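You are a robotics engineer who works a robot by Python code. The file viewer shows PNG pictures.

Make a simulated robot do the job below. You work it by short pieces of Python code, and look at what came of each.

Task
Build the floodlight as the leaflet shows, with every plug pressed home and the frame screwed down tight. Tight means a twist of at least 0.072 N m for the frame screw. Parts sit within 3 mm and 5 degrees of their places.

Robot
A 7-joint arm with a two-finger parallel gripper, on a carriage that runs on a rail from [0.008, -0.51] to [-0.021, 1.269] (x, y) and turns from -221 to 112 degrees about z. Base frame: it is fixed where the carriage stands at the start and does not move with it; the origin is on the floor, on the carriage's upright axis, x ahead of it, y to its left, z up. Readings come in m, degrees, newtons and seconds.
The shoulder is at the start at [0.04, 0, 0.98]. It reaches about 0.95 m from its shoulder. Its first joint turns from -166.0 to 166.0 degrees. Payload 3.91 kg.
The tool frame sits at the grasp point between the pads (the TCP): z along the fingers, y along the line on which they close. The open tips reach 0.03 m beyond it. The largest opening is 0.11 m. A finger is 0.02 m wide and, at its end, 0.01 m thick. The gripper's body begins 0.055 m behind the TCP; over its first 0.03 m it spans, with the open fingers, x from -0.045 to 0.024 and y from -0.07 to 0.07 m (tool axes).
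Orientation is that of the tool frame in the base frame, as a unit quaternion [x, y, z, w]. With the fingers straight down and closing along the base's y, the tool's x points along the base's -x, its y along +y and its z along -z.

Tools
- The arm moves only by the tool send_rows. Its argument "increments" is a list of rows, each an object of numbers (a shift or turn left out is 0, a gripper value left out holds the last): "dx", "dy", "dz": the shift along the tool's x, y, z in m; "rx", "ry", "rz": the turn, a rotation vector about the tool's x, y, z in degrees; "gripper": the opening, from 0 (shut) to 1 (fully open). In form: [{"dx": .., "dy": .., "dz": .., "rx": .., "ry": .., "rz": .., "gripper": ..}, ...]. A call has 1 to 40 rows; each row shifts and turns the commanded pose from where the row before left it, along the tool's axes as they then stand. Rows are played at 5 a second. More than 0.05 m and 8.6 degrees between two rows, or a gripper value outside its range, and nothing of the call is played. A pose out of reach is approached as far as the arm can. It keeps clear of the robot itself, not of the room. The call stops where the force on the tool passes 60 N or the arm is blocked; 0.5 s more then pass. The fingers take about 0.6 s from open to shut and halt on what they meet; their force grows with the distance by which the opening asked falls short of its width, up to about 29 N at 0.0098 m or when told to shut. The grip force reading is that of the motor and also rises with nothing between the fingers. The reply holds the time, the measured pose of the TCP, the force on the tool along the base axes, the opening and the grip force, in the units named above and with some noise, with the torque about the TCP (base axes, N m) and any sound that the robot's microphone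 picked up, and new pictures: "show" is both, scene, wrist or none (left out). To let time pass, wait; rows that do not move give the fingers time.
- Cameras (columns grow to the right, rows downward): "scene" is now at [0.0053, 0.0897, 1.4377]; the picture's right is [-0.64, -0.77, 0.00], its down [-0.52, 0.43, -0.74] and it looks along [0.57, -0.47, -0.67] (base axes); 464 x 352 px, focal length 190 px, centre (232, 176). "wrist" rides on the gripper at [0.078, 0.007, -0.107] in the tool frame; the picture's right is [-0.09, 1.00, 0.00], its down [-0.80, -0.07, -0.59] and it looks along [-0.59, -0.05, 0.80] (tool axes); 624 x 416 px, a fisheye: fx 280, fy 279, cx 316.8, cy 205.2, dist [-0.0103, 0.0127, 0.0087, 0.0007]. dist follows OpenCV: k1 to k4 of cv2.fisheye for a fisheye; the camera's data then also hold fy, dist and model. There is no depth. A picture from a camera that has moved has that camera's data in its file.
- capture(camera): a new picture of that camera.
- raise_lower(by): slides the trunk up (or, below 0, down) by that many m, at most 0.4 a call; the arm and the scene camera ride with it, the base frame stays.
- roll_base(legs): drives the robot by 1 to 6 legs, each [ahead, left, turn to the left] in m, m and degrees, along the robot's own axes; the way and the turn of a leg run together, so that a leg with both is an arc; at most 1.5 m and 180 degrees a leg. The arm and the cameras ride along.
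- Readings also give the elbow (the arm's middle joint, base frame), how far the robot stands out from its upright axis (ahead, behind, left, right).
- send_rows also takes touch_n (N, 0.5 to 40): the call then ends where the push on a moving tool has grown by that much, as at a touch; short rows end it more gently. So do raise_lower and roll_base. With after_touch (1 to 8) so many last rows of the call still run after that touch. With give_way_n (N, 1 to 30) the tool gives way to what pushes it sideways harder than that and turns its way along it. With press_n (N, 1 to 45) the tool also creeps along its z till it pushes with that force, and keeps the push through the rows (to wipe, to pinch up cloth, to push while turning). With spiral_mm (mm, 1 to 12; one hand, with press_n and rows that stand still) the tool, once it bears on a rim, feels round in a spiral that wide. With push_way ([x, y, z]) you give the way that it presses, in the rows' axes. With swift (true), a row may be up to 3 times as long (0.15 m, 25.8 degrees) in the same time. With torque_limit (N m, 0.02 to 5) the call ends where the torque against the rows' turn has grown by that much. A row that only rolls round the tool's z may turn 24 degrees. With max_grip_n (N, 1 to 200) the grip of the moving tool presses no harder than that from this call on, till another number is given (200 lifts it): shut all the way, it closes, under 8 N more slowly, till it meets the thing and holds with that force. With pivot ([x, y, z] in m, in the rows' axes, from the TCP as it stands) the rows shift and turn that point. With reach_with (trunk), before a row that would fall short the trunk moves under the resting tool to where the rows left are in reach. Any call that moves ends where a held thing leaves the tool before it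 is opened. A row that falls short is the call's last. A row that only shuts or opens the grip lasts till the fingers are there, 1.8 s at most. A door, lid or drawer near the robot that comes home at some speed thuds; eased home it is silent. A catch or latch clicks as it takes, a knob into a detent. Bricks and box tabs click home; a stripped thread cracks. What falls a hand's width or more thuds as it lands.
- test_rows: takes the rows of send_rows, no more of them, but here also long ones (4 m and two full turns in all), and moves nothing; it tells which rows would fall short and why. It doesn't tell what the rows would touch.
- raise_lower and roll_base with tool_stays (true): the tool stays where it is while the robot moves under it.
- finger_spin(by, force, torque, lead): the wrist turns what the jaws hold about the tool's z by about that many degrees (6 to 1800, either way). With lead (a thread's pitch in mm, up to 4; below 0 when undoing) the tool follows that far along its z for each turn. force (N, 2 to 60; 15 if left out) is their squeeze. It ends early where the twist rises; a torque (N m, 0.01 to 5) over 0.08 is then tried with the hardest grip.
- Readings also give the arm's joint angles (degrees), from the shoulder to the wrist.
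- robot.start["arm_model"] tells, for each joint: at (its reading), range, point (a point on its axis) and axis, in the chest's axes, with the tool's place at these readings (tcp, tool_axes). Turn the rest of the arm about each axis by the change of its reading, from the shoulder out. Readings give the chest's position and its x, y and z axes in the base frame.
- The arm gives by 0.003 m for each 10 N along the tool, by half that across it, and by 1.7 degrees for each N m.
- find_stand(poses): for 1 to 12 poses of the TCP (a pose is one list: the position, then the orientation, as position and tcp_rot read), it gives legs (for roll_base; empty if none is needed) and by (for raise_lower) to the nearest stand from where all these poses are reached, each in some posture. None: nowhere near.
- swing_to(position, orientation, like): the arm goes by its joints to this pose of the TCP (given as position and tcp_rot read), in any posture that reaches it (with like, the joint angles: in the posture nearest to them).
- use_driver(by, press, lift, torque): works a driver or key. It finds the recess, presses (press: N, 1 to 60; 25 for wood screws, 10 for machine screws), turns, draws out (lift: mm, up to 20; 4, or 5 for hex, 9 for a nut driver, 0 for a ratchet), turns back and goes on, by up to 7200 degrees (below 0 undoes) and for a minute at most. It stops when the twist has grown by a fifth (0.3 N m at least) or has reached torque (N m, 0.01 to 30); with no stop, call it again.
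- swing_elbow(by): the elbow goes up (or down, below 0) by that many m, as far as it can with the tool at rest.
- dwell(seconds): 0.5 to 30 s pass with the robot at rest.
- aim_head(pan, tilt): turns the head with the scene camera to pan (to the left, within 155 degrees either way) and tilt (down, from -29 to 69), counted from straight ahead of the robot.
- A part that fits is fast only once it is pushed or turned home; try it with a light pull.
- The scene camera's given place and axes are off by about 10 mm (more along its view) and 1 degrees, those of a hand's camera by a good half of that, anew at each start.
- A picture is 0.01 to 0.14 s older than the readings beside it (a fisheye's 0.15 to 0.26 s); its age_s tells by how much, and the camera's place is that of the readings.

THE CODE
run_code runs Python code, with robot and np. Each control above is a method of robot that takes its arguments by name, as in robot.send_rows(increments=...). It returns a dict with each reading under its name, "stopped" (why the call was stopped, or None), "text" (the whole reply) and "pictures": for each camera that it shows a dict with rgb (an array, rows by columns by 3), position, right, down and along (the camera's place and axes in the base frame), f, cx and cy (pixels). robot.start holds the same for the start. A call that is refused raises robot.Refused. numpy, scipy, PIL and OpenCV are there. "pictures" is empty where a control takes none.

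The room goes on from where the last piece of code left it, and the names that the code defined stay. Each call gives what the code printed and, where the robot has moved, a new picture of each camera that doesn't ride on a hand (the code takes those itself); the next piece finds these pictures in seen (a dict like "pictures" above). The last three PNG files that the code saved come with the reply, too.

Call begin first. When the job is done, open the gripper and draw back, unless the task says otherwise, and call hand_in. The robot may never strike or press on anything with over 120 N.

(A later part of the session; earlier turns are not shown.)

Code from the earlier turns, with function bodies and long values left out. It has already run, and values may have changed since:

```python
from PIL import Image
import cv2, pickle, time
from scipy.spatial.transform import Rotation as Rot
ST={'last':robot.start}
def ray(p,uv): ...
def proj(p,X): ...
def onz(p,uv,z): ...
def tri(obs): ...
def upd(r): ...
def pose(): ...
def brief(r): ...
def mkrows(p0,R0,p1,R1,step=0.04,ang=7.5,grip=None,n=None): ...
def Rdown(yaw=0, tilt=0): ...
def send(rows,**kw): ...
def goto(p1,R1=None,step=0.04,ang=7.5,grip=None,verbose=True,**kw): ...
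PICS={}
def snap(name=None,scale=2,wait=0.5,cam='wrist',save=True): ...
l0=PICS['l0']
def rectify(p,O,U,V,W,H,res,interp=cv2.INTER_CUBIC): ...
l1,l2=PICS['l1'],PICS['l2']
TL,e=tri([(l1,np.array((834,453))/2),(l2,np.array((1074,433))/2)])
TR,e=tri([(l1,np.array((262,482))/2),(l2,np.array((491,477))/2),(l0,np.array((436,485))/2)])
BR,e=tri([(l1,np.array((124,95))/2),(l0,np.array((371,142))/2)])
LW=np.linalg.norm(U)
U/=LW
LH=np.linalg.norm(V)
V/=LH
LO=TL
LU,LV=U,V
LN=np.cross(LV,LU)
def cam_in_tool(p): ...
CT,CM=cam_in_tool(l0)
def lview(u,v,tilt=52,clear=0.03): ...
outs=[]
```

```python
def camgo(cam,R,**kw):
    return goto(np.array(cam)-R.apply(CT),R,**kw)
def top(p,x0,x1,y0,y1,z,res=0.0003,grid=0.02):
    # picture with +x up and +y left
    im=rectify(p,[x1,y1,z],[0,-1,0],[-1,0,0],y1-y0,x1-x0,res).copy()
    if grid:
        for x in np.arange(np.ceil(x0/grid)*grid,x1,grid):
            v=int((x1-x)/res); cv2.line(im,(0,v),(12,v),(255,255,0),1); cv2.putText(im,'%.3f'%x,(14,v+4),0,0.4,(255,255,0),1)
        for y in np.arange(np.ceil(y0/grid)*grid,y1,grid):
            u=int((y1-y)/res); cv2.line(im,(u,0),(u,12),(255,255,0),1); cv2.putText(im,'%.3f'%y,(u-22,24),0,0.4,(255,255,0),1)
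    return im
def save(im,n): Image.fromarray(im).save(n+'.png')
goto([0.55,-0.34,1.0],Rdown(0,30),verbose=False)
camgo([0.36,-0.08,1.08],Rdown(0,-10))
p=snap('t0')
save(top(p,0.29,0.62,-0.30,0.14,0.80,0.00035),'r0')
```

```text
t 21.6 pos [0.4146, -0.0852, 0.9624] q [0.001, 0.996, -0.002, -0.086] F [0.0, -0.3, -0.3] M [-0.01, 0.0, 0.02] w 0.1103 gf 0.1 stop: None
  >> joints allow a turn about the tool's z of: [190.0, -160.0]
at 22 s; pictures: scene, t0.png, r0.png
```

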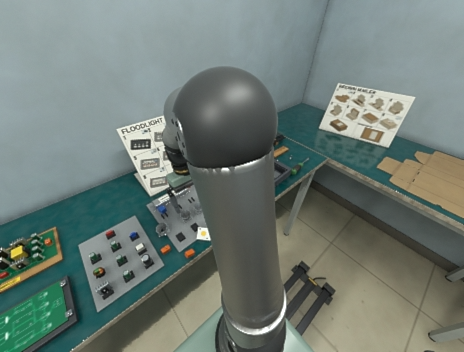

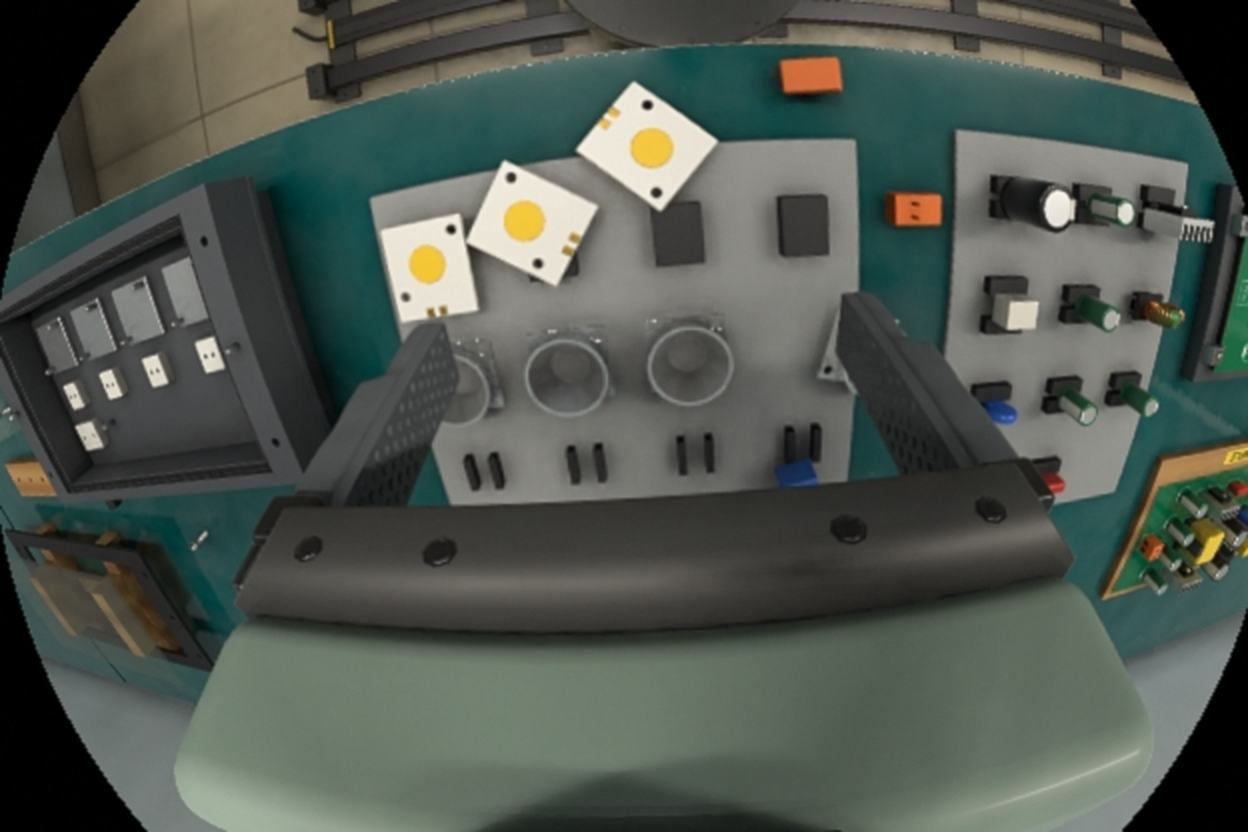

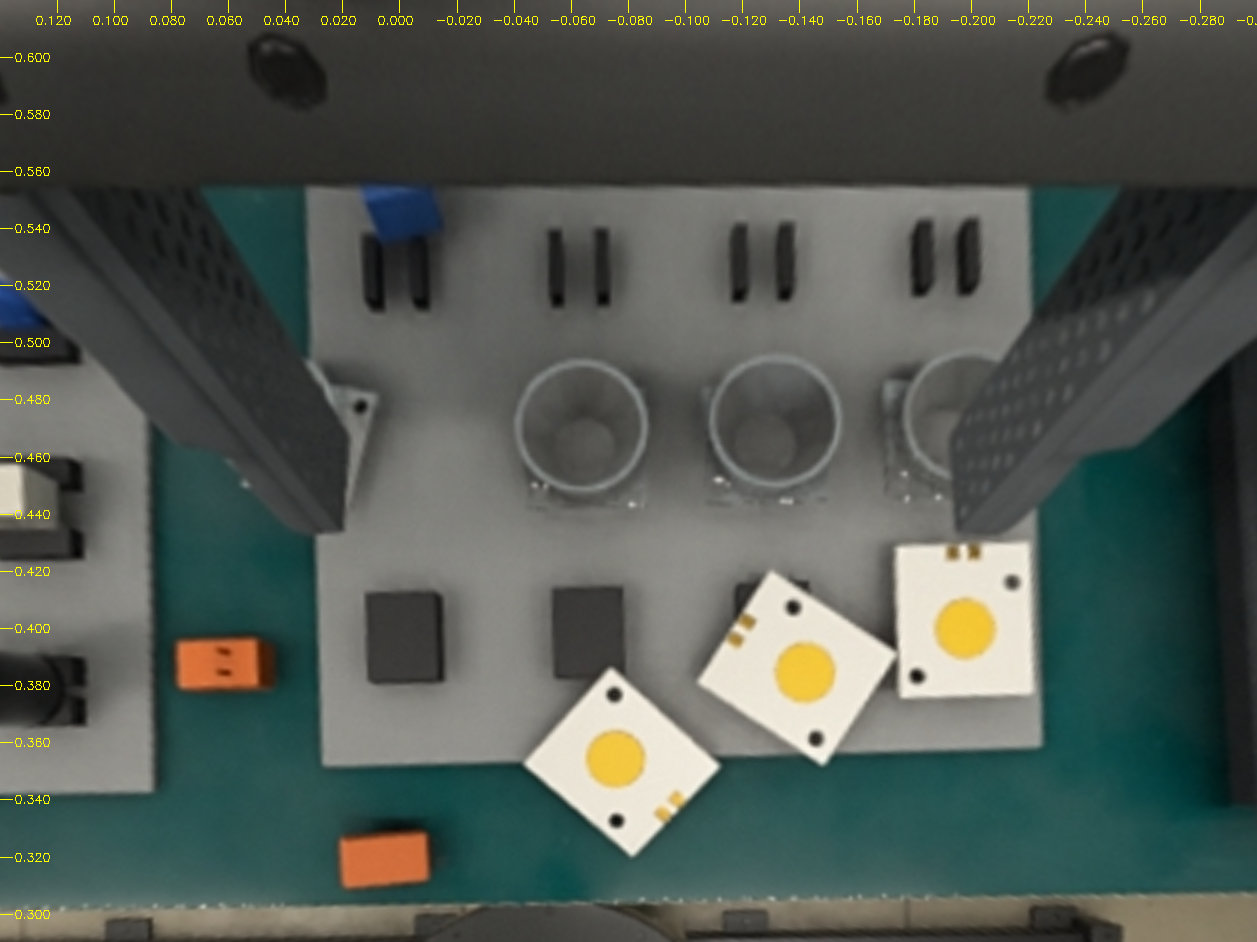

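```python
camgo([0.47,-0.08,1.08],Rdown(0,0),verbose=False)
p=snap('t1',save=False)
save(top(p,0.42,0.70,-0.30,0.14,0.80,0.00035),'r0')
camgo([0.47,-0.38,1.08],Rdown(0,0),verbose=False)
p=snap('t2',save=False)
save(top(p,0.42,0.70,-0.60,-0.16,0.80,0.00035),'r1')
camgo([0.35,-0.42,1.08],Rdown(0,-10),verbose=False)
p=snap('t3',save=False)
save(top(p,0.29,0.57,-0.64,-0.20,0.82,0.00035),'r2')
```

```text
at 28 s; pictures: scene, r0.png, r1.png, r2.png
```

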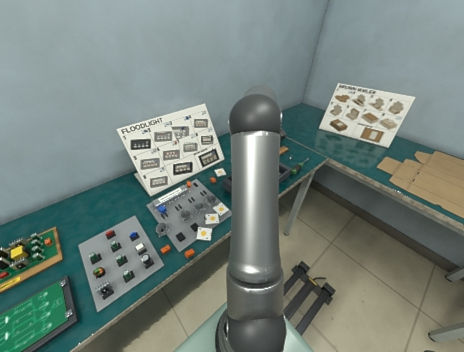

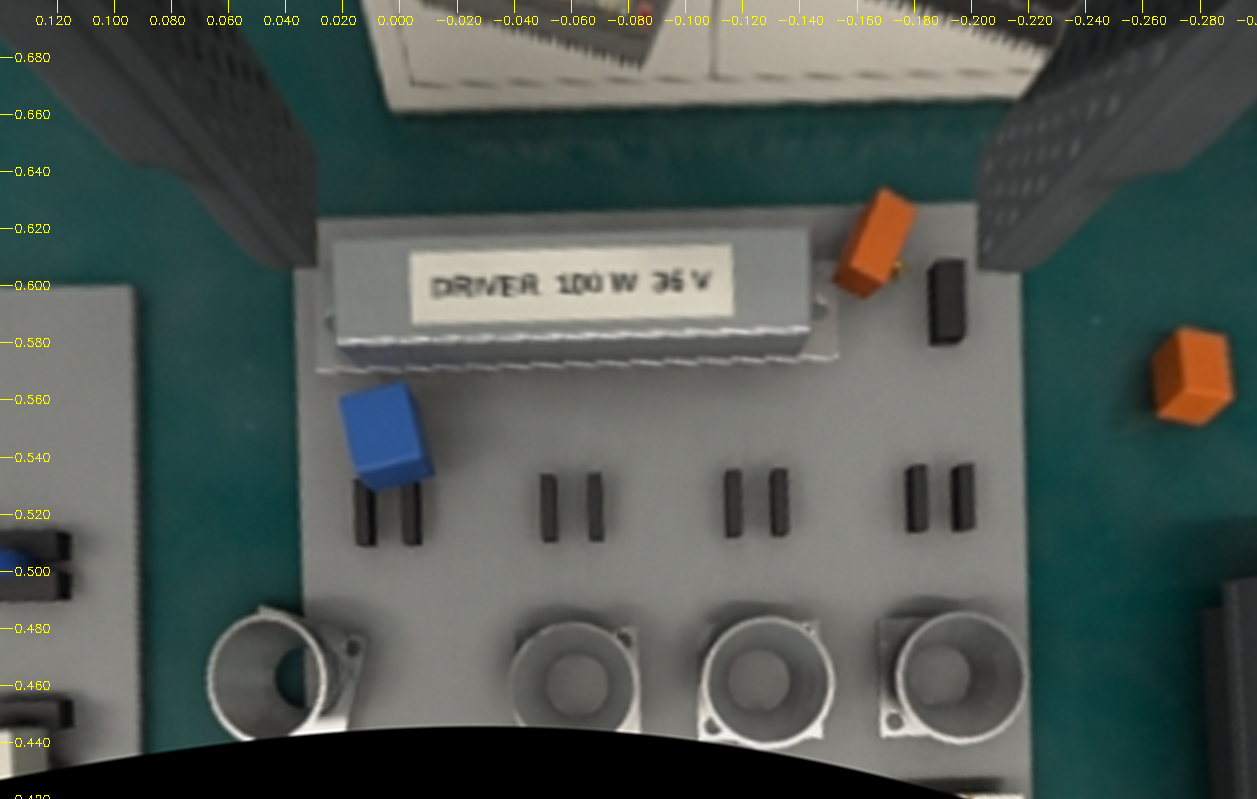

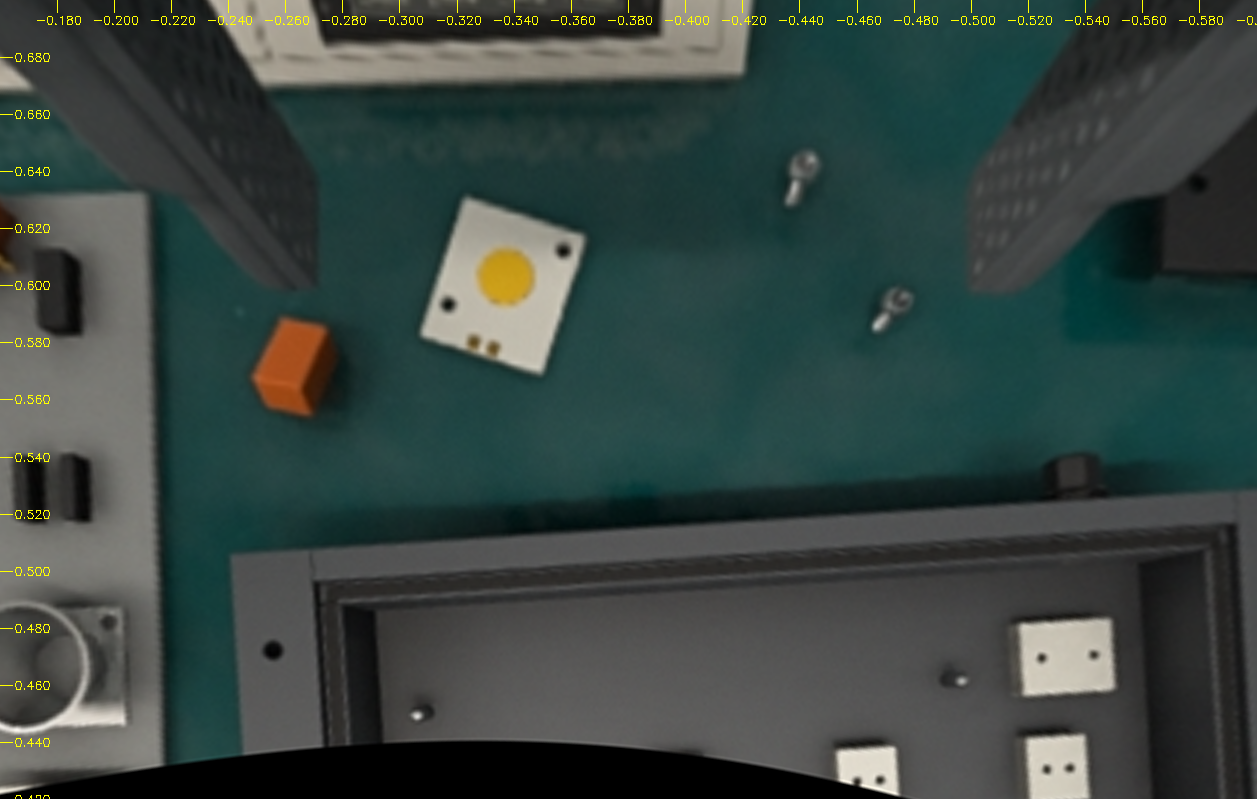

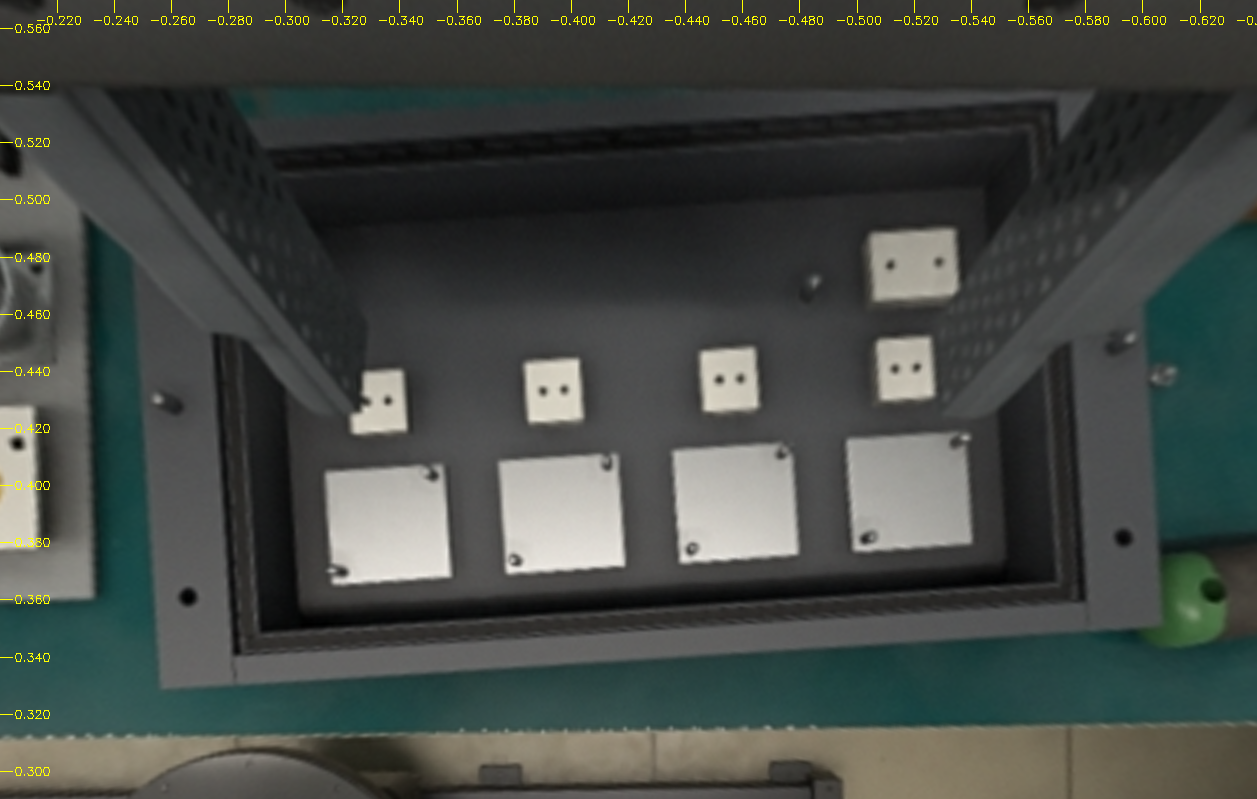

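```python
camgo([0.35,-0.68,1.08],Rdown(0,-10),verbose=True)
p=snap('t4',save=False)
save(top(p,0.29,0.57,-0.90,-0.46,0.80,0.00035),'r0')
pp,R=pose()
print(robot.test_rows(increments=mkrows(pp,R,np.array([0.50,-0.68,1.13])-Rdown(0,10).apply(CT),Rdown(0,10)))['text'])
print(ST['last']['text'])
```

```text
t 29.7 pos [0.4049, -0.6001, 0.9586] q [0.001, 0.996, -0.002, -0.087] F [0.1, 0.4, 0.6] M [0.01, -0.01, 0.03] w 0.1103 gf 0.1 stop: None
  >> out of reach, approached as far as the arm can: row 5 (row 5: the arm is stretched; short by 0.012 m and 0.0 degrees)
  >> joints allow a turn about the tool's z of: [230.0, -110.0]
would fall short: row 1, 2, 3, 4, 5, 6 (row 1: the arm is stretched; short by 0.037 m and 3.0 degrees; no clear posture reaches the last pose from here; with reach_with the robot looks for a place from which the rows are in reach)
time: 30.2
position: [0.4052, -0.5999, 0.9589]
tcp_rot: [0.001, 0.996, -0.002, -0.086]
ft_force: [-0.3, 0.9, -0.6]
mean force: [0.07, 0.55, -0.15]
moment: [0.02, -0.02, 0.01]
grip_width: 0.1103
finger_force: 0.0
joint angles: [54.3, 68.6, -14.6, 15.5, 4.9, 101.4, -59.4]
elbow: [0.2473, -0.3036, 1.0813]
trunk travel left (down, up): [-0.425, 0.165]
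robot x, y, heading: [-0.0001, 0.0027, -0.1]
stands out: [0.5, 0.209, 1.481, 0.722]
chest position: [0.0004, 0.0005, 0.9811]
chest axes: [[1.0, 0.0, 0.0], [0.0, 1.0, 0.0], [0.0, 0.0, 1.0]]
head pan, tilt: [-39.6, 42.3]
at 30 s; pictures: scene, r0.png
```

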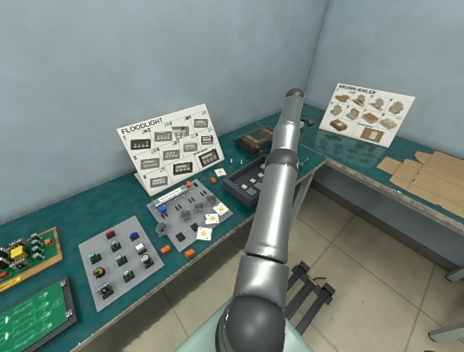

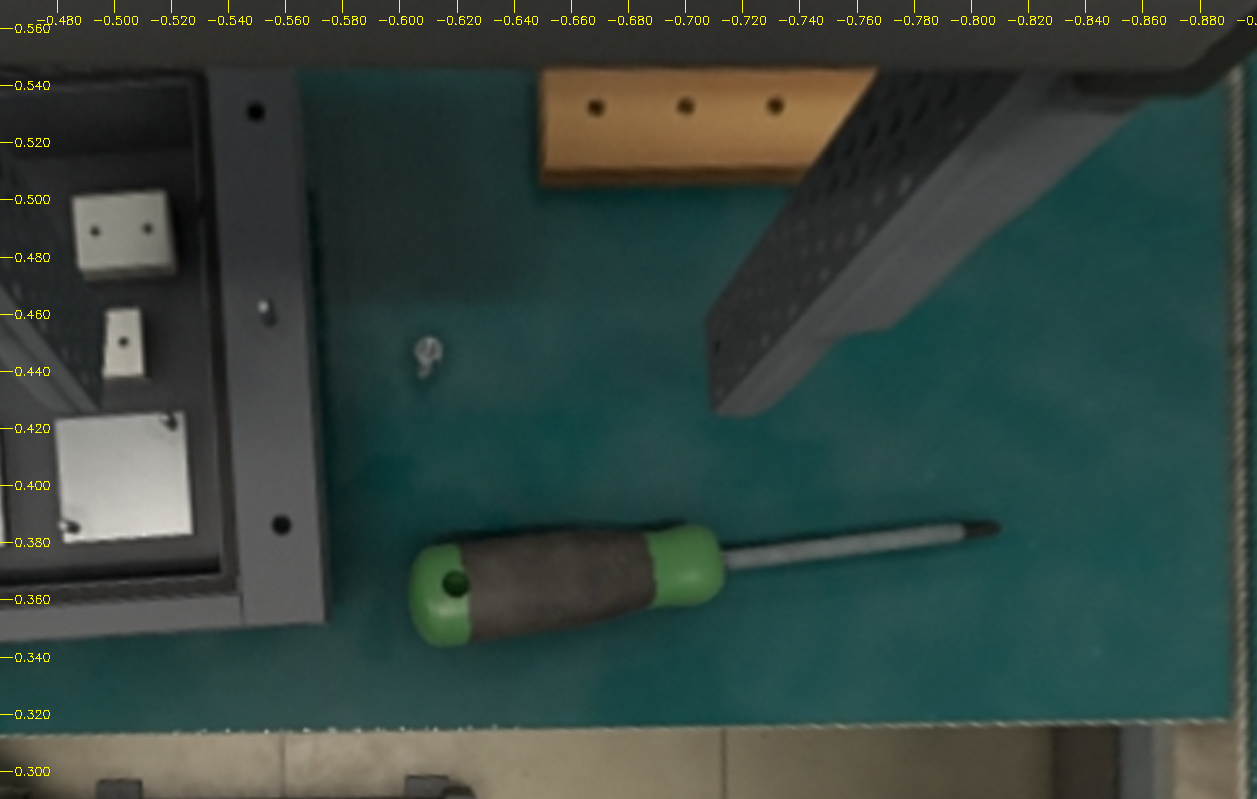

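```python
goto([0.40,-0.20,1.06],Rdown(0,0))
r=upd(robot.roll_base(legs=[[0,-0.40,0]]));print(r['text'])
```

```text
t 33.1 pos [0.3998, -0.1994, 1.0613] q [-0.003, 1.0, -0.001, 0.001] F [-0.9, -0.2, -0.2] M [0.03, 0.04, 0.01] w 0.1103 gf 0.1 stop: None
  >> joints allow a turn about the tool's z of: [200.0, -140.0]
time: 35.5
position: [0.4091, -0.592, 1.0622]
tcp_rot: [-0.011, 1.0, 0.001, 0.0]
ft_force: [-0.8, 0.2, -0.4]
moment: [0.0, -0.02, 0.02]
grip_width: 0.1103
finger_force: 0.1
joint angles: [19.3, 3.5, -10.3, 107.1, 0.7, 69.6, -30.1]
elbow: [0.1025, -0.4236, 1.3586]
trunk travel left (down, up): [-0.425, 0.165]
robot x, y, heading: [0.0087, -0.3966, 1.0]
stands out: [0.452, 0.209, 1.879, 0.322]
chest position: [0.0073, -0.3986, 0.98]
chest axes: [[0.9998, 0.0181, 0.0], [-0.0181, 0.9998, 0.0002], [0.0, -0.0002, 1.0]]
head pan, tilt: [-39.6, 42.3]
at 35 s; pictures: scene
```

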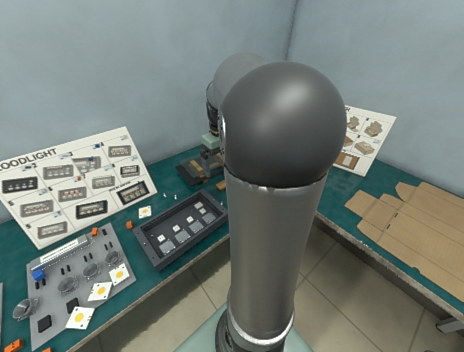

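```python
camgo([0.48,-0.70,1.13],Rdown(0,8))
p=snap('t5')
save(top(p,0.42,0.86,-0.98,-0.46,0.81,0.00042),'r0')
```

```text
t 37.1 pos [0.5724, -0.7046, 1.0349] q [-0.001, 0.998, 0.001, 0.068] F [-0.6, -0.3, -0.3] M [-0.01, -0.01, 0.01] w 0.1103 gf 0.1 stop: None
  >> joints allow a turn about the tool's z of: [230.0, -150.0]
at 38 s; pictures: scene, t5.png, r0.png
```

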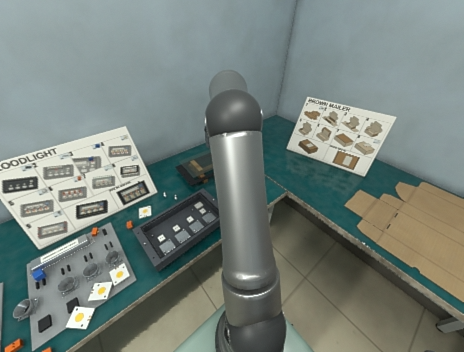

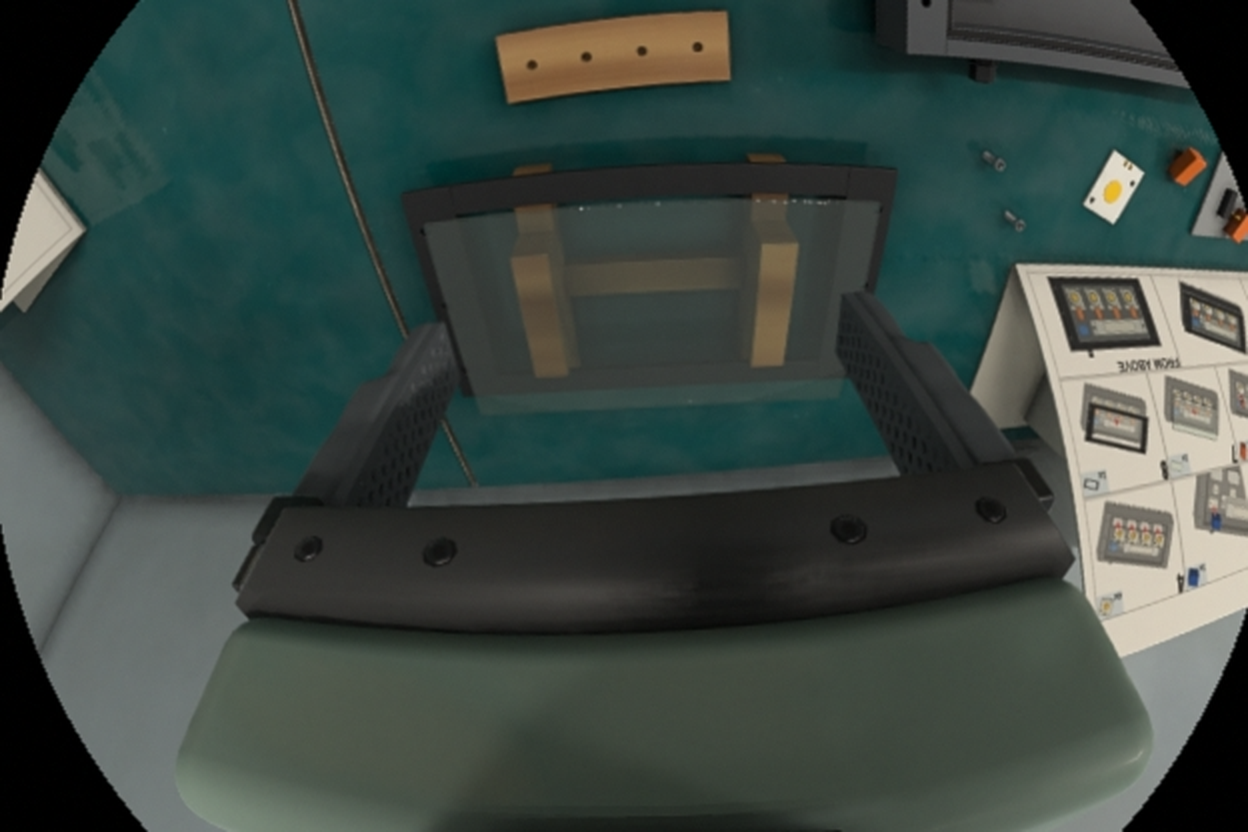

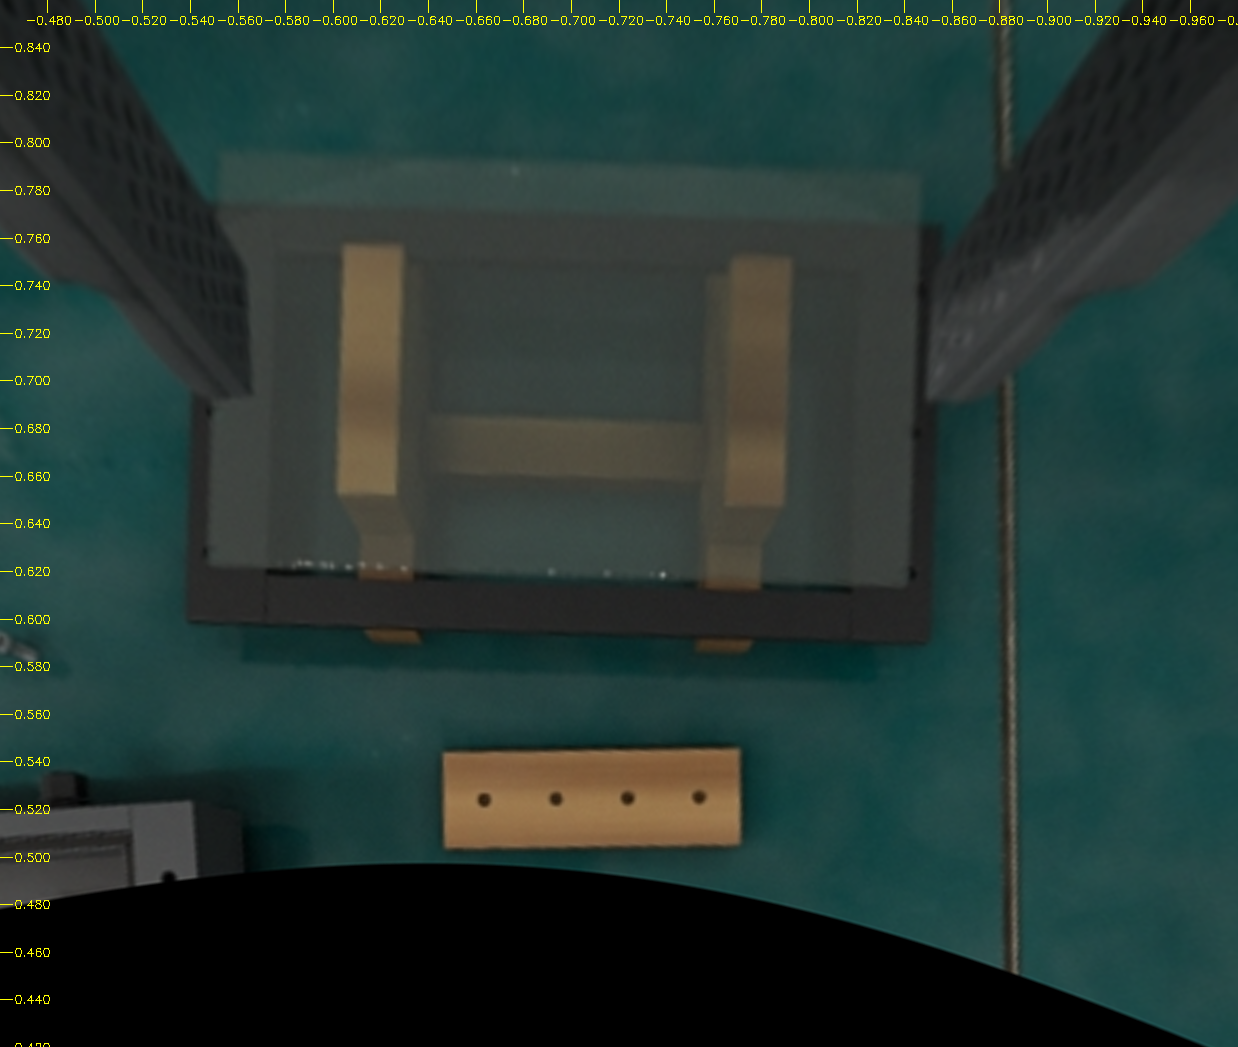

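```python
t=time.time()
A=[]
for i in range(8):
    r=upd(robot.dwell(seconds=0.5)); A.append(r['position']+r['tcp_rot']+r['joint angles'])
A=np.array(A);print(A);print(A.std(0)); print(time.time()-t)
t=time.time()
B=[]
for i in range(6):
    p=robot.capture(camera='wrist')['pictures']['wrist']; B.append(np.r_[p['position'],p['along'],p['right']])
B=np.array(B);print(B);print(B.std(0)); print(time.time()-t)
print(robot.capture(camera='wrist'))
```

```text
[[  0.5723  -0.7043   1.0346   0.001    0.998    0.       0.069   26.1     31.     -10.3     73.2     10.3     69.8    -36.7   ]
 [  0.5723  -0.7043   1.0346   0.001    0.998    0.       0.069   26.1     31.     -10.3     73.2     10.3     69.9    -36.7   ]
 [  0.5723  -0.7043   1.0345   0.001    0.998    0.       0.069   26.1     31.     -10.3     73.2     10.3     69.9    -36.7   ]
 [  0.5723  -0.7043   1.0345   0.001    0.998    0.       0.069   26.1     31.     -10.3     73.2     10.3     69.9    -36.7   ]
 [  0.5723  -0.7043   1.0345   0.001    0.998    0.       0.069   26.1     31.     -10.3     73.2     10.3     69.9    -36.7   ]
 [  0.5723  -0.7043   1.0346   0.001    0.998    0.       0.069   26.1     31.     -10.3     73.2     10.3     69.9    -36.7   ]
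 [  0.5723  -0.7043   1.0345   0.001    0.998    0.       0.069   26.1     31.     -10.3     73.2     10.3     69.9    -36.7   ]
 [  0.5723  -0.7043   1.0345   0.001    0.998    0.       0.069   26.1     31.     -10.3     73.2     10.3     69.9    -36.7   ]]
[0.     0.     0.     0.     0.     0.     0.     0.     0.     0.     0.     0.     0.0331 0.    ]
3.2376420497894287
[[ 0.4822 -0.6984  1.1294  0.6974 -0.0522 -0.7148  0.0873  0.9961  0.0125]
 [ 0.4822 -0.6984  1.1294  0.6974 -0.0522 -0.7148  0.0873  0.9961  0.0125]
 [ 0.4822 -0.6984  1.1294  0.6974 -0.0522 -0.7148  0.0873  0.9961  0.0125]
 [ 0.4822 -0.6984  1.1294  0.6974 -0.0522 -0.7148  0.0873  0.9961  0.0125]
 [ 0.4822 -0.6984  1.1294  0.6974 -0.0522 -0.7148  0.0873  0.9961  0.0125]
 [ 0.4822 -0.6984  1.1294  0.6974 -0.0522 -0.7148  0.0873  0.9961  0.0125]]
[0. 0. 0. 0. 0. 0. 0. 0. 0.]
9.640450239181519
{'stopped': None, 'text': 'taken', 'taken': '', 'pictures': {'wrist': {'position': array([ 0.4822, -0.6984,  1.1294]), 'right': array([0.0873, 0.9961, 0.0125]), 'down': array([ 0.7114, -0.0711,  0.6992]), 'along': array([ 0.6974, -0.0522, -0.7148]), 'f': 280.0, 'cx': 316.8, 'cy': 205.2, 'fy': 279.0, 'dist': array([-0.0103,  0.0127,  0.0087,  0.0007]), 'model': 'fisheye', 'age_s': 0.189, 'rgb': array([[[2, 1, 3],
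        [0, 0, 1],
        [0, 0, 0],
        ...,
        [1, 1, 0],
        [0, 0, 0],
        [1, 2, 1]],

       [[1, 0, 0],
        [1, 0, 1],
        [0, 0, 0],
        ...,
        [1, 0, 0],
        [1, 1, 0],
        [1, 1, 1]],

       [[0, 0, 0],
        [0, 0, 0],
        [0, 0, 0],
        ...,
        [0, 0, 0],
        [0, 0, 0],
        [1, 1, 1]],

       ...,

       [[1, 0, 0],
        [0, 0, 0],
        [0, 0, 0],
        ...,
        [1, 1, 0],
        [0, 1, 0],
        [0, 1, 0]],

       [[0, 1, 0],
        [0, 0, 0],
        [0, 0, 0],
        ...,
        [0, 1, 0],
        [0, 1, 0],
        [0, 1, 0]],

       [[0, 1, 0],
        [0, 0, 0],
        [0, 0, 0],
        ...,
        [0, 0, 0],
        [0, 1, 0],
        [0, 3, 0]]], shape=(416, 624, 3), dtype=uint8)}}}
at 42 s; pictures: scene
```

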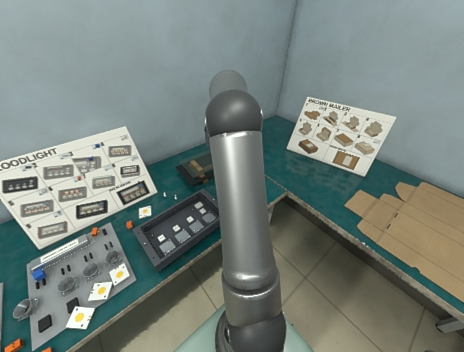

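```python
def settle(P,R,n=2,tol=0.0003):
    for i in range(n):
        p0,R0=pose()
        if np.linalg.norm(p0-P)<tol and np.degrees((R0.inv()*R).magnitude())<0.2: break
        send(mkrows(p0,R0,P,R)+[{}])
def lookpose(X,yaw,tilt,dist,v=125,u=316):
    R=Rdown(yaw,tilt)
    pc=dict(l0); pc.update(position=np.zeros(3),right=CM[:,0],down=CM[:,1],along=CM[:,2])
    d=R.apply(ray(pc,(u,v))[0])
    cam=np.array(X)-d*dist
    return cam-R.apply(CT),R
def yawgo(P,yaw,tilt=0,step=0.04,**kw):
    # turn by way of the yaw angle, never the short way round the joint's stop
    p0,R0=pose(); x=R0.apply([0,1,0]); y0=np.degrees(np.arctan2(-x[0],x[1]))
    if y0>150: y0-=360
    if abs(yaw-y0)>150:
        goto((p0+np.array(P))/2,Rdown((yaw+y0)/2,tilt),step=step,verbose=False)
    return goto(P,Rdown(yaw,tilt),step=step,**kw)
HC=np.array([0.43,-0.42,0.82])
views=[(0,0,0.25,0,0),(0,-15,0.22,0,0.05),(0,-15,0.22,0,-0.05),(0,15,0.28,0,0),(50,0,0.25,0,0),(90,0,0.25,0,0.04),(90,-15,0.25,0,-0.04),(125,0,0.26,0,0),
       (-45,0,0.25,0,0),(-90,0,0.25,0,-0.04),(-90,-15,0.25,0,0.04),(-135,0,0.25,0,0),(-175,0,0.25,0,0),(-175,-15,0.22,0,0.05),(-175,-15,0.22,0,-0.05),(-175,12,0.28,0,0)]
CAL=[]
for i,(yaw,tilt,d,ox,oy) in enumerate(views):
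    P,R=lookpose(HC+[ox,oy,0],yaw,tilt,d)
    if P[2]<0.93: P[2]=0.93
    r=yawgo(P,yaw,tilt,verbose=False)
    p=snap('c%d'%i,save=False,wait=0.8); CAL.append(p)
    a,b=cam_in_tool(p)
    print(i,P,pose()[0]-P,a,np.degrees(Rot.from_matrix(CM.T@b).as_rotvec()),r['joint angles'])
save(np.vstack([np.hstack([CAL[4*j+i]['rgb'][:260,80:544] for i in range(4)]) for j in range(4)]),'r0')
```

```text
0 [ 0.4224 -0.4183  0.9481] [-0.0019 -0.0014  0.0026] [ 0.0785  0.0079 -0.1069] [-0.1776  0.0672 -0.0479] [1.3, 5.0, -2.9, 124.4, 0.1, 50.4, -3.2]
1 [ 0.4583 -0.3692  0.93  ] [ 0.0011 -0.0001 -0.0025] [ 0.0756  0.0054 -0.1069] [ 0.0027  0.0247 -0.0132] [-2.7, 19.9, -0.2, 109.4, 1.2, 65.6, 2.8]
2 [ 0.4583 -0.4692  0.93  ] [ 0.0008 -0.0003 -0.0027] [ 0.0784  0.0052 -0.1049] [-0.0655 -0.1396 -0.0639] [6.1, 20.6, -4.4, 108.7, -1.2, 65.8, -8.8]
3 [ 0.3724 -0.4173  0.9664] [-0.0007 -0.001   0.0018] [ 0.0789  0.0062 -0.1065] [-0.2522  0.0039  0.0782] [3.4, -10.5, -1.8, 139.1, 1.5, 36.4, -5.3]
4 [ 0.4238 -0.4247  0.9481] [-0.0021  0.0021 -0.0011] [ 0.0783  0.0066 -0.1065] [-0.1894 -0.1097 -0.1178] [0.5, 6.0, -4.7, 123.9, 0.8, 50.4, -54.5]
5 [ 0.4283 -0.3876  0.9481] [-0.0002 -0.0002  0.0017] [ 0.0799  0.0063 -0.1067] [-0.164  -0.1485 -0.0617] [0.0, 6.3, 0.6, 123.1, -0.4, 50.5, -88.2]
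6 [ 0.4283 -0.4342  0.9457] [0.001  0.     0.0041] [ 0.0771  0.0065 -0.1048] [-0.2067  0.0043  0.0518] [-2.6, 7.0, -1.3, 123.7, -19.0, 51.1, -75.9]
7 [ 0.4346 -0.4302  0.9575] [ 0.0005 -0.0006 -0.0032] [ 0.0782  0.0073 -0.1053] [-0.1552  0.0678 -0.1265] [6.7, 6.8, 0.8, 121.6, 0.2, 51.3, -130.0]
8 [ 0.4258 -0.4134  0.9481] [-0.0012  0.0008  0.0001] [ 0.0766  0.0064 -0.1053] [-0.2345 -0.1151 -0.1534] [-6.5, 6.2, -10.5, 123.7, 1.5, 50.3, 41.0]
9 [ 0.4317 -0.4524  0.9481] [ 0.0005 -0.0004 -0.0005] [ 0.0775  0.0076 -0.1063] [-0.1383 -0.0731 -0.1012] [-6.2, 8.0, -16.3, 121.7, 2.5, 50.8, 79.7]
10 [ 0.4317 -0.4058  0.9457] [ 0.0012  0.0009 -0.0007] [ 0.0776  0.0079 -0.1089] [-0.2051 -0.135   0.0669] [-2.8, 8.7, -13.7, 122.2, 21.1, 54.0, 67.2]
11 [ 0.4366 -0.4158  0.9481] [-0.0033 -0.0002  0.0005] [ 0.0777  0.0093 -0.1067] [-0.259  -0.01   -0.0099] [-12.7, 7.7, -17.6, 121.7, 2.8, 51.0, 129.8]
12 [ 0.4377 -0.4211  0.9481] [ 0.0037 -0.0005  0.0009] [ 0.0769  0.0077 -0.1064] [-0.0166 -0.0597  0.0684] [-15.6, 8.7, -21.7, 120.8, 4.1, 51.3, 167.8]
13 [ 0.4019 -0.3733  0.93  ] [-0.0012 -0.0001 -0.0006] [ 0.0791  0.0078 -0.1062] [-0.3086 -0.0152  0.0518] [-91.6, 23.2, -99.9, 138.1, 43.8, 38.3, 136.8]
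14 [ 0.4019 -0.4733  0.93  ] [ 0.0017 -0.001   0.0016] [ 0.0776  0.0067 -0.1072] [ 0.0049 -0.0822 -0.0025] [-72.2, 14.2, -95.1, 135.8, 36.1, 36.8, 127.0]
15 [ 0.4799 -0.4183  0.9692] [-0.0018  0.0012 -0.002 ] [ 0.0778  0.0082 -0.1077] [-0.1334 -0.1067  0.0128] [-49.8, 36.6, -72.5, 105.0, 30.0, 77.1, 143.1]
at 84 s; pictures: scene, r0.png
```

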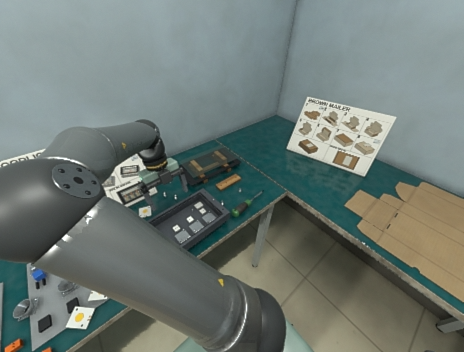

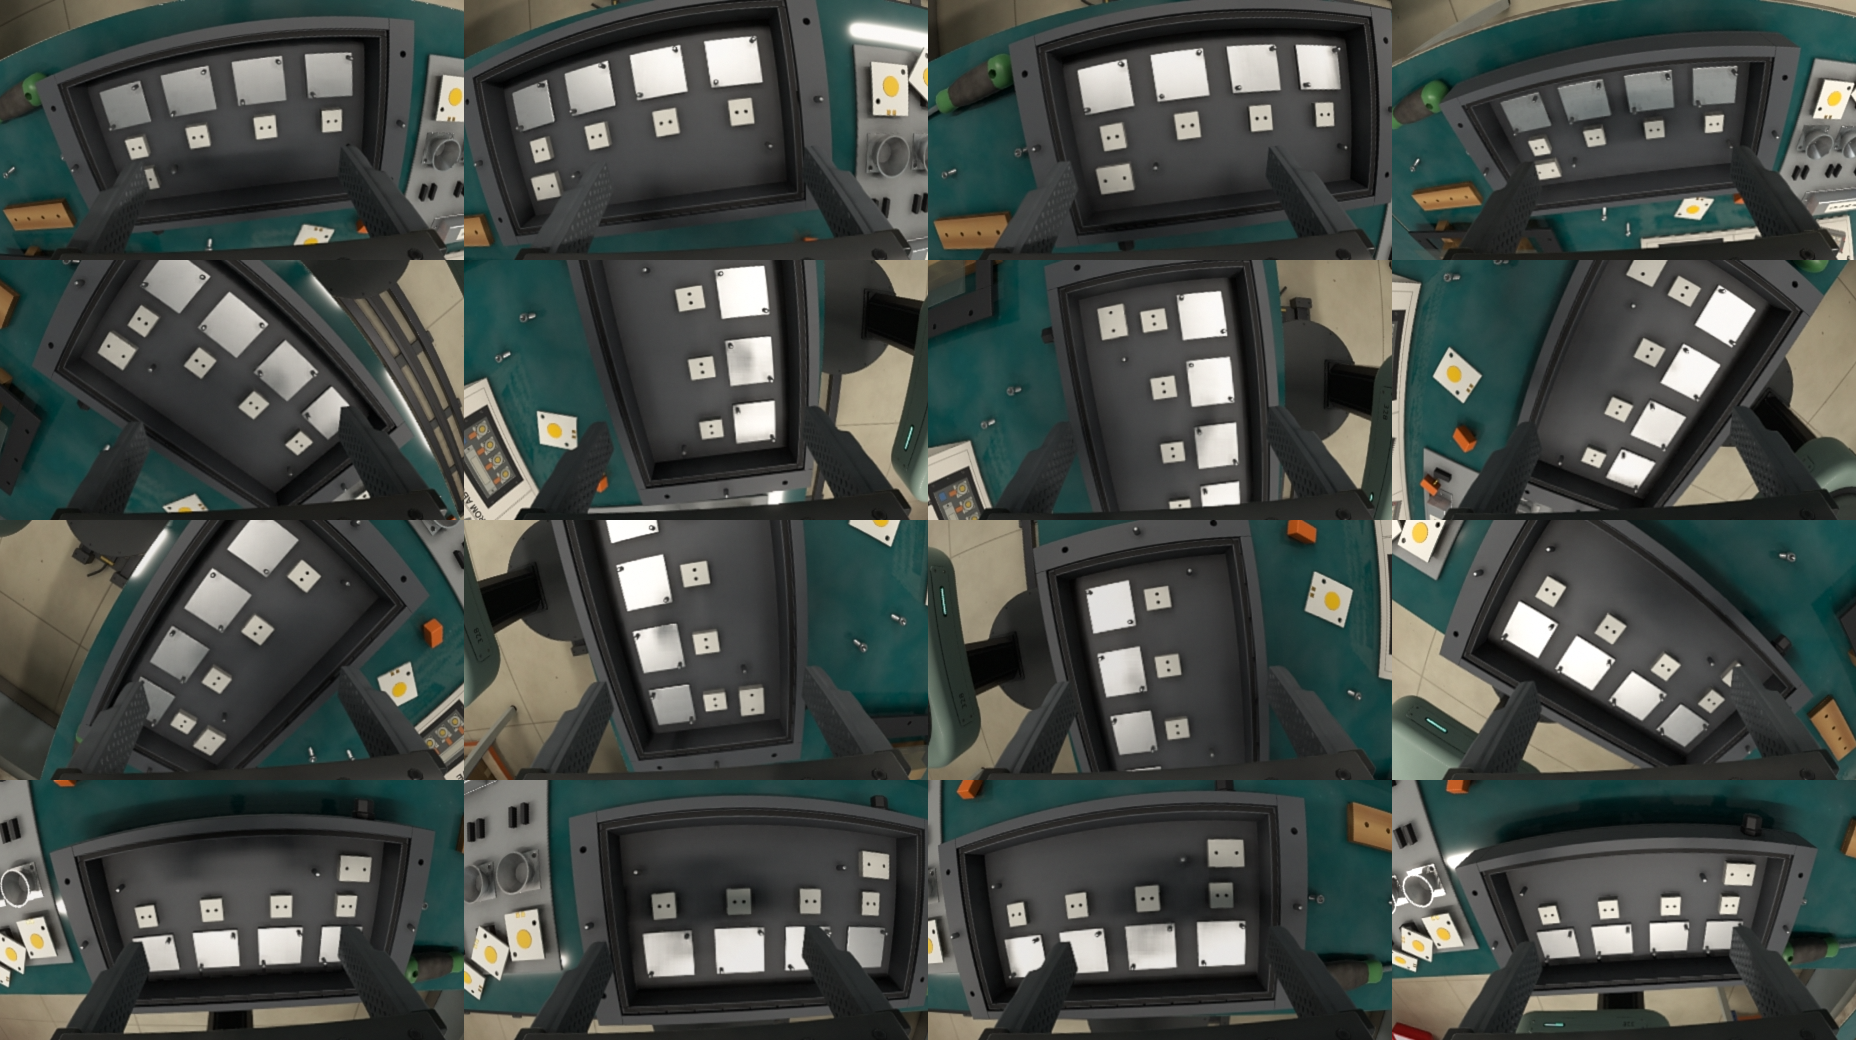

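```python
yawgo([0.44,-0.42,1.0],-90,0,verbose=False)
r=yawgo([0.44,-0.42,1.0],0,0); print(r['joint angles'],r['elbow'])
def t2w(p,px,x1,y1,z,res): return proj(p,np.array([x1-px[1]*res,y1-px[0]*res,z]))
t2,t3,t4=PICS['t2'],PICS['t3'],PICS['t4']
for a,b in [((890,264),(1041,657)),((938,262),(1093,655)),((895,369),(1046,769))]:
    print(tri([(t3,t2w(t3,a,0.57,-0.2,0.82,0.00035)),(t2,t2w(t2,b,0.70,-0.16,0.80,0.00035))]))
print(tri([(t3,t2w(t3,(1123,537),0.57,-0.2,0.82,0.00035)),(t4,t2w(t4,(281,525),0.57,-0.46,0.80,0.00035))]))
print(tri([(t3,t2w(t3,(938,262),0.57,-0.2,0.82,0.00035)),(t4,t2w(t4,(147,229),0.57,-0.46,0.80,0.00035))]))
print(tri([(PICS['t0'],np.array((276,442))/2),(t2,t2w(t2,(273,650),0.70,-0.16,0.80,0.00035))]))
print(tri([(PICS['t0'],np.array((204,241))/2),(t3,t2w(t3,(188,596),0.57,-0.2,0.82,0.00035))]))
```

```text
t 89.5 pos [0.4408, -0.4186, 1.0005] q [0.0, 1.0, -0.001, 0.0] F [0.1, -0.9, -0.3] M [0.02, 0.03, -0.01] w 0.1103 gf 0.1 stop: None
  >> joints allow a turn about the tool's z of: [240.0, -160.0]
[-41.0, 6.2, -47.8, 116.4, 5.2, 59.6, -8.3] [0.1129, -0.3712, 1.3576]
(array([ 0.4696, -0.5057,  0.8362]), [array([ 0.1, -0.2]), array([-0.1,  0.2])])
(array([ 0.4702, -0.5214,  0.8363]), [array([ 0.1, -0.2]), array([-0.1,  0.2])])
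(array([ 0.4354, -0.5076,  0.8354]), [array([ 0.2, -0.2]), array([-0.1,  0.2])])
(array([ 0.3776, -0.5661,  0.8609]), [array([0.1, 0.3]), array([-0.1, -0.4])])
(array([ 0.4713, -0.522 ,  0.8354]), [array([0. , 0.4]), array([-0.1, -0.4])])
(array([ 0.4696, -0.2837,  0.8616]), [array([0.6, 1.1]), array([-0.6, -1.7])])
(array([ 0.3583, -0.2906,  0.8623]), [array([0.3, 1.5]), array([ 0. , -1.7])])
at 89 s; pictures: scene
```

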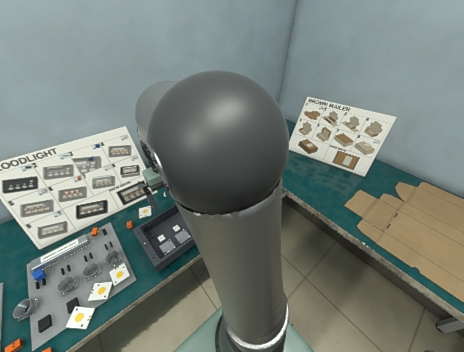

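```python
from scipy import ndimage as ndi
F0=[]
for px in [(365,400),(388,400),(543,391),(564,390),(719,379),(740,378),(895,369),(916,367),(890,264),(938,262)]:
    F0.append(onz(t3,t2w(t3,px,0.57,-0.2,0.82,0.00035),0.8358))
F0+= [np.array(a) for a in [(0.3776,-0.5661,0.8615),(0.3583,-0.2906,0.8615),(0.4696,-0.2837,0.8615),(0.489,-0.559,0.8615)]]
F0=np.array(F0);print(F0)
# static mask of the open gripper
allim=np.array([cv2.cvtColor(p['rgb'],cv2.COLOR_RGB2GRAY) for p in CAL]).astype(float)
GM=np.zeros((416,624),np.uint8)
for poly in ([(0,300),(115,290),(130,248),(150,243),(178,188),(192,183),(207,159),(226,159),(232,190),(207,252),(310,247),(445,236),(416,180),(418,144),(438,143),(455,168),(470,170),(506,226),(520,228),(540,280),(624,280),(624,416),(0,416)],):
    cv2.fillPoly(GM,[np.array(poly,np.int32)],255)
def free(uv,m=4):
    u,v=int(uv[0]),int(uv[1])
    if u<m or v<m or u>=624-m or v>=416-m: return False
    if np.hypot(u-316.8,v-205.2)>305: return False
    return GM[max(0,v-m):v+m+1,max(0,u-m):u+m+1].max()==0
def patch(p,X,half,res=0.0001,yaw=0):
    c,s=np.cos(np.radians(yaw)),np.sin(np.radians(yaw)); ex=np.array([c,s,0]);ey=np.array([-s,c,0])
    return rectify(p,np.array(X)+half*ex+half*ey,-ey,-ex,2*half+1e-9,2*half+1e-9,res)
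def gray(im): return im.astype(np.float32).mean(2)
def darkblob(p,Xs,rad,search=0.005,res=0.0001):
    # joint shift of one or more dark round blobs, then each refined
    Xs=np.atleast_2d(Xs); C=Xs.mean(0); half=np.abs(Xs-C).max()+search+3*rad
    g=gray(patch(p,C,half,res)); n=g.shape[0]
    g=np.log(g+8)
    s=rad/res/1.3
    D=ndi.gaussian_laplace(g,s)*s*s
    ij=np.stack([(C[0]+half-Xs[:,0])/res-0.5,(C[1]+half-Xs[:,1])/res-0.5],1)
    k=int(search/res); di,dj=np.mgrid[-k:k+1,-k:k+1]
    S=np.min([ndi.map_coordinates(D,[i+di,j+dj],order=1) for i,j in ij],0)
    b=np.unravel_index(S.argmax(),S.shape); sh=np.array([di[b],dj[b]])
    out=[]
    for i,j in ij+sh:
        a,bb=np.mgrid[-8:8.01:0.25,-8:8.01:0.25]
        Z=ndi.map_coordinates(D,[i+a,j+bb],order=3); m=np.unravel_index(Z.argmax(),Z.shape)
        out.append([C[0]+half-(i+a[m]+0.5)*res,C[1]+half-(j+bb[m]+0.5)*res,C[2]])
    return np.array(out),S.max()
groups=[[0,1],[2,3],[4,5],[6,7],[8,9],[10],[11],[12],[13]]
def detect(views,F,search=0.006):
    OBS=[]
    for i,p in enumerate(views):
        line=''
        for g in groups:
            if not all(free(proj(p,F[j]),8) for j in g): line+='      -      ';continue
            Y,sc=darkblob(p,F[g],0.0013 if g[0]<10 else 0.0025,search)
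            d=(Y-F[g]).mean(0)*1000
            line+=' %4.1f %4.1f %.2f|'%(d[0],d[1],sc)
            if sc>0.25:
                for j,y in zip(g,Y): OBS.append((i,j,proj(p,y)))
        print(i,line)
    return OBS
OBS=detect(CAL,F0,0.008)
```

```text
[[ 0.4253 -0.3333  0.8358]
 [ 0.4253 -0.3409  0.8358]
 [ 0.4282 -0.3919  0.8358]
 [ 0.4286 -0.3988  0.8358]
 [ 0.4322 -0.4497  0.8358]
 [ 0.4325 -0.4566  0.8358]
 [ 0.4355 -0.5076  0.8358]
 [ 0.4361 -0.5145  0.8358]
 [ 0.47   -0.506   0.8358]
 [ 0.4707 -0.5218  0.8358]
 [ 0.3776 -0.5661  0.8615]
 [ 0.3583 -0.2906  0.8615]
 [ 0.4696 -0.2837  0.8615]
 [ 0.489  -0.559   0.8615]]
0  -1.8  0.2 0.54| -1.2  0.5 0.61| -1.5  0.4 0.62| -1.2  0.5 0.57|      -       -1.7  1.0 0.78| -0.2  0.7 1.38|      -            -      
1  -1.1 -1.6 0.82| -0.4 -1.3 0.70| -0.6 -1.4 0.76| -0.3 -1.4 0.56|      -       -1.0 -0.9 0.80|  0.8 -1.0 1.26|      -       -0.5 -1.3 0.71|
2  -2.2 -1.2 0.67| -1.7 -0.9 0.76| -2.0 -1.0 0.71| -1.8 -1.1 0.77| -2.0 -1.1 0.68| -2.5 -0.5 1.13| -0.3 -0.6 0.94| -0.0 -0.1 1.10|      -      
3  -2.5 -0.7 0.42| -2.1 -0.5 0.47| -2.5 -0.4 0.41| -2.4 -0.3 0.39|      -       -3.0  0.5 0.68| -0.7  0.0 1.06|      -            -      
4  -3.4 -3.7 0.42| -3.0 -3.5 0.61| -3.2 -3.3 0.78| -3.1 -3.1 0.80| -3.3 -3.2 0.70|      -            -            -       -3.4 -2.9 0.80|
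5  -1.3 -7.7 0.48| -1.0 -7.4 0.72| -1.4 -7.4 0.81|      -            -            -        0.3 -6.9 0.98|      -            -      
6       -       -0.5 -5.3 0.67| -0.9 -5.3 0.73| -0.7 -5.5 0.67| -0.9 -5.5 0.69|      -            -            -       -0.9 -5.2 0.86|
7   1.0 -8.5 0.32|  1.4 -8.1 0.56|  1.0 -8.0 0.79|  1.1 -8.0 0.82|      -        0.6 -7.5 1.34|      -            -            -      
8   1.3  0.4 0.84|  1.8  0.9 0.69|  1.6  0.9 0.55|  1.9  1.0 0.47|  1.8  0.8 0.34|      -            -        3.2  1.2 0.96|      -      
9       -        5.0 -0.7 0.78|  4.5 -0.5 0.67|  4.7 -0.6 0.47|  4.4 -0.7 0.47|      -            -            -            -      
10   5.4 -1.0 0.73|  5.9 -1.1 0.71|  5.7 -1.6 0.53|      -            -            -        6.9 -0.2 1.37|      -            -      
11   5.4 -4.9 0.73|  5.9 -4.3 0.75|  5.4 -4.2 0.59|  5.6 -4.1 0.40|      -            -        7.6 -4.5 1.37|      -            -      
12   5.0 -6.9 0.63|  5.5 -6.6 0.68|  5.2 -6.6 0.69|  5.4 -6.7 0.58|  5.1 -6.7 0.70|      -            -        7.2 -6.5 1.29|  5.1 -6.5 1.20|
13   4.5 -6.5 0.78|  5.1 -6.4 0.84|  4.9 -6.6 0.80|  5.2 -6.9 0.63|  5.0 -6.9 0.65|  4.2 -7.4 0.94|      -        6.7 -5.6 1.21|  5.0 -6.9 0.78|
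14   4.9 -5.5 0.57|  5.4 -5.2 0.79|  5.1 -5.3 0.78|  5.2 -5.4 0.81|  4.9 -5.5 0.78|      -        6.7 -4.7 1.27|  7.1 -4.9 1.17|  4.8 -5.3 0.86|
15   5.4 -7.5 0.41|  5.9 -7.1 0.54|  5.5 -7.1 0.49|  5.7 -7.1 0.47|  5.3 -7.2 0.57|      -            -        7.6 -7.2 1.33|  5.3 -6.9 1.10|
at 89 s; pictures: none, as the robot has not moved
```

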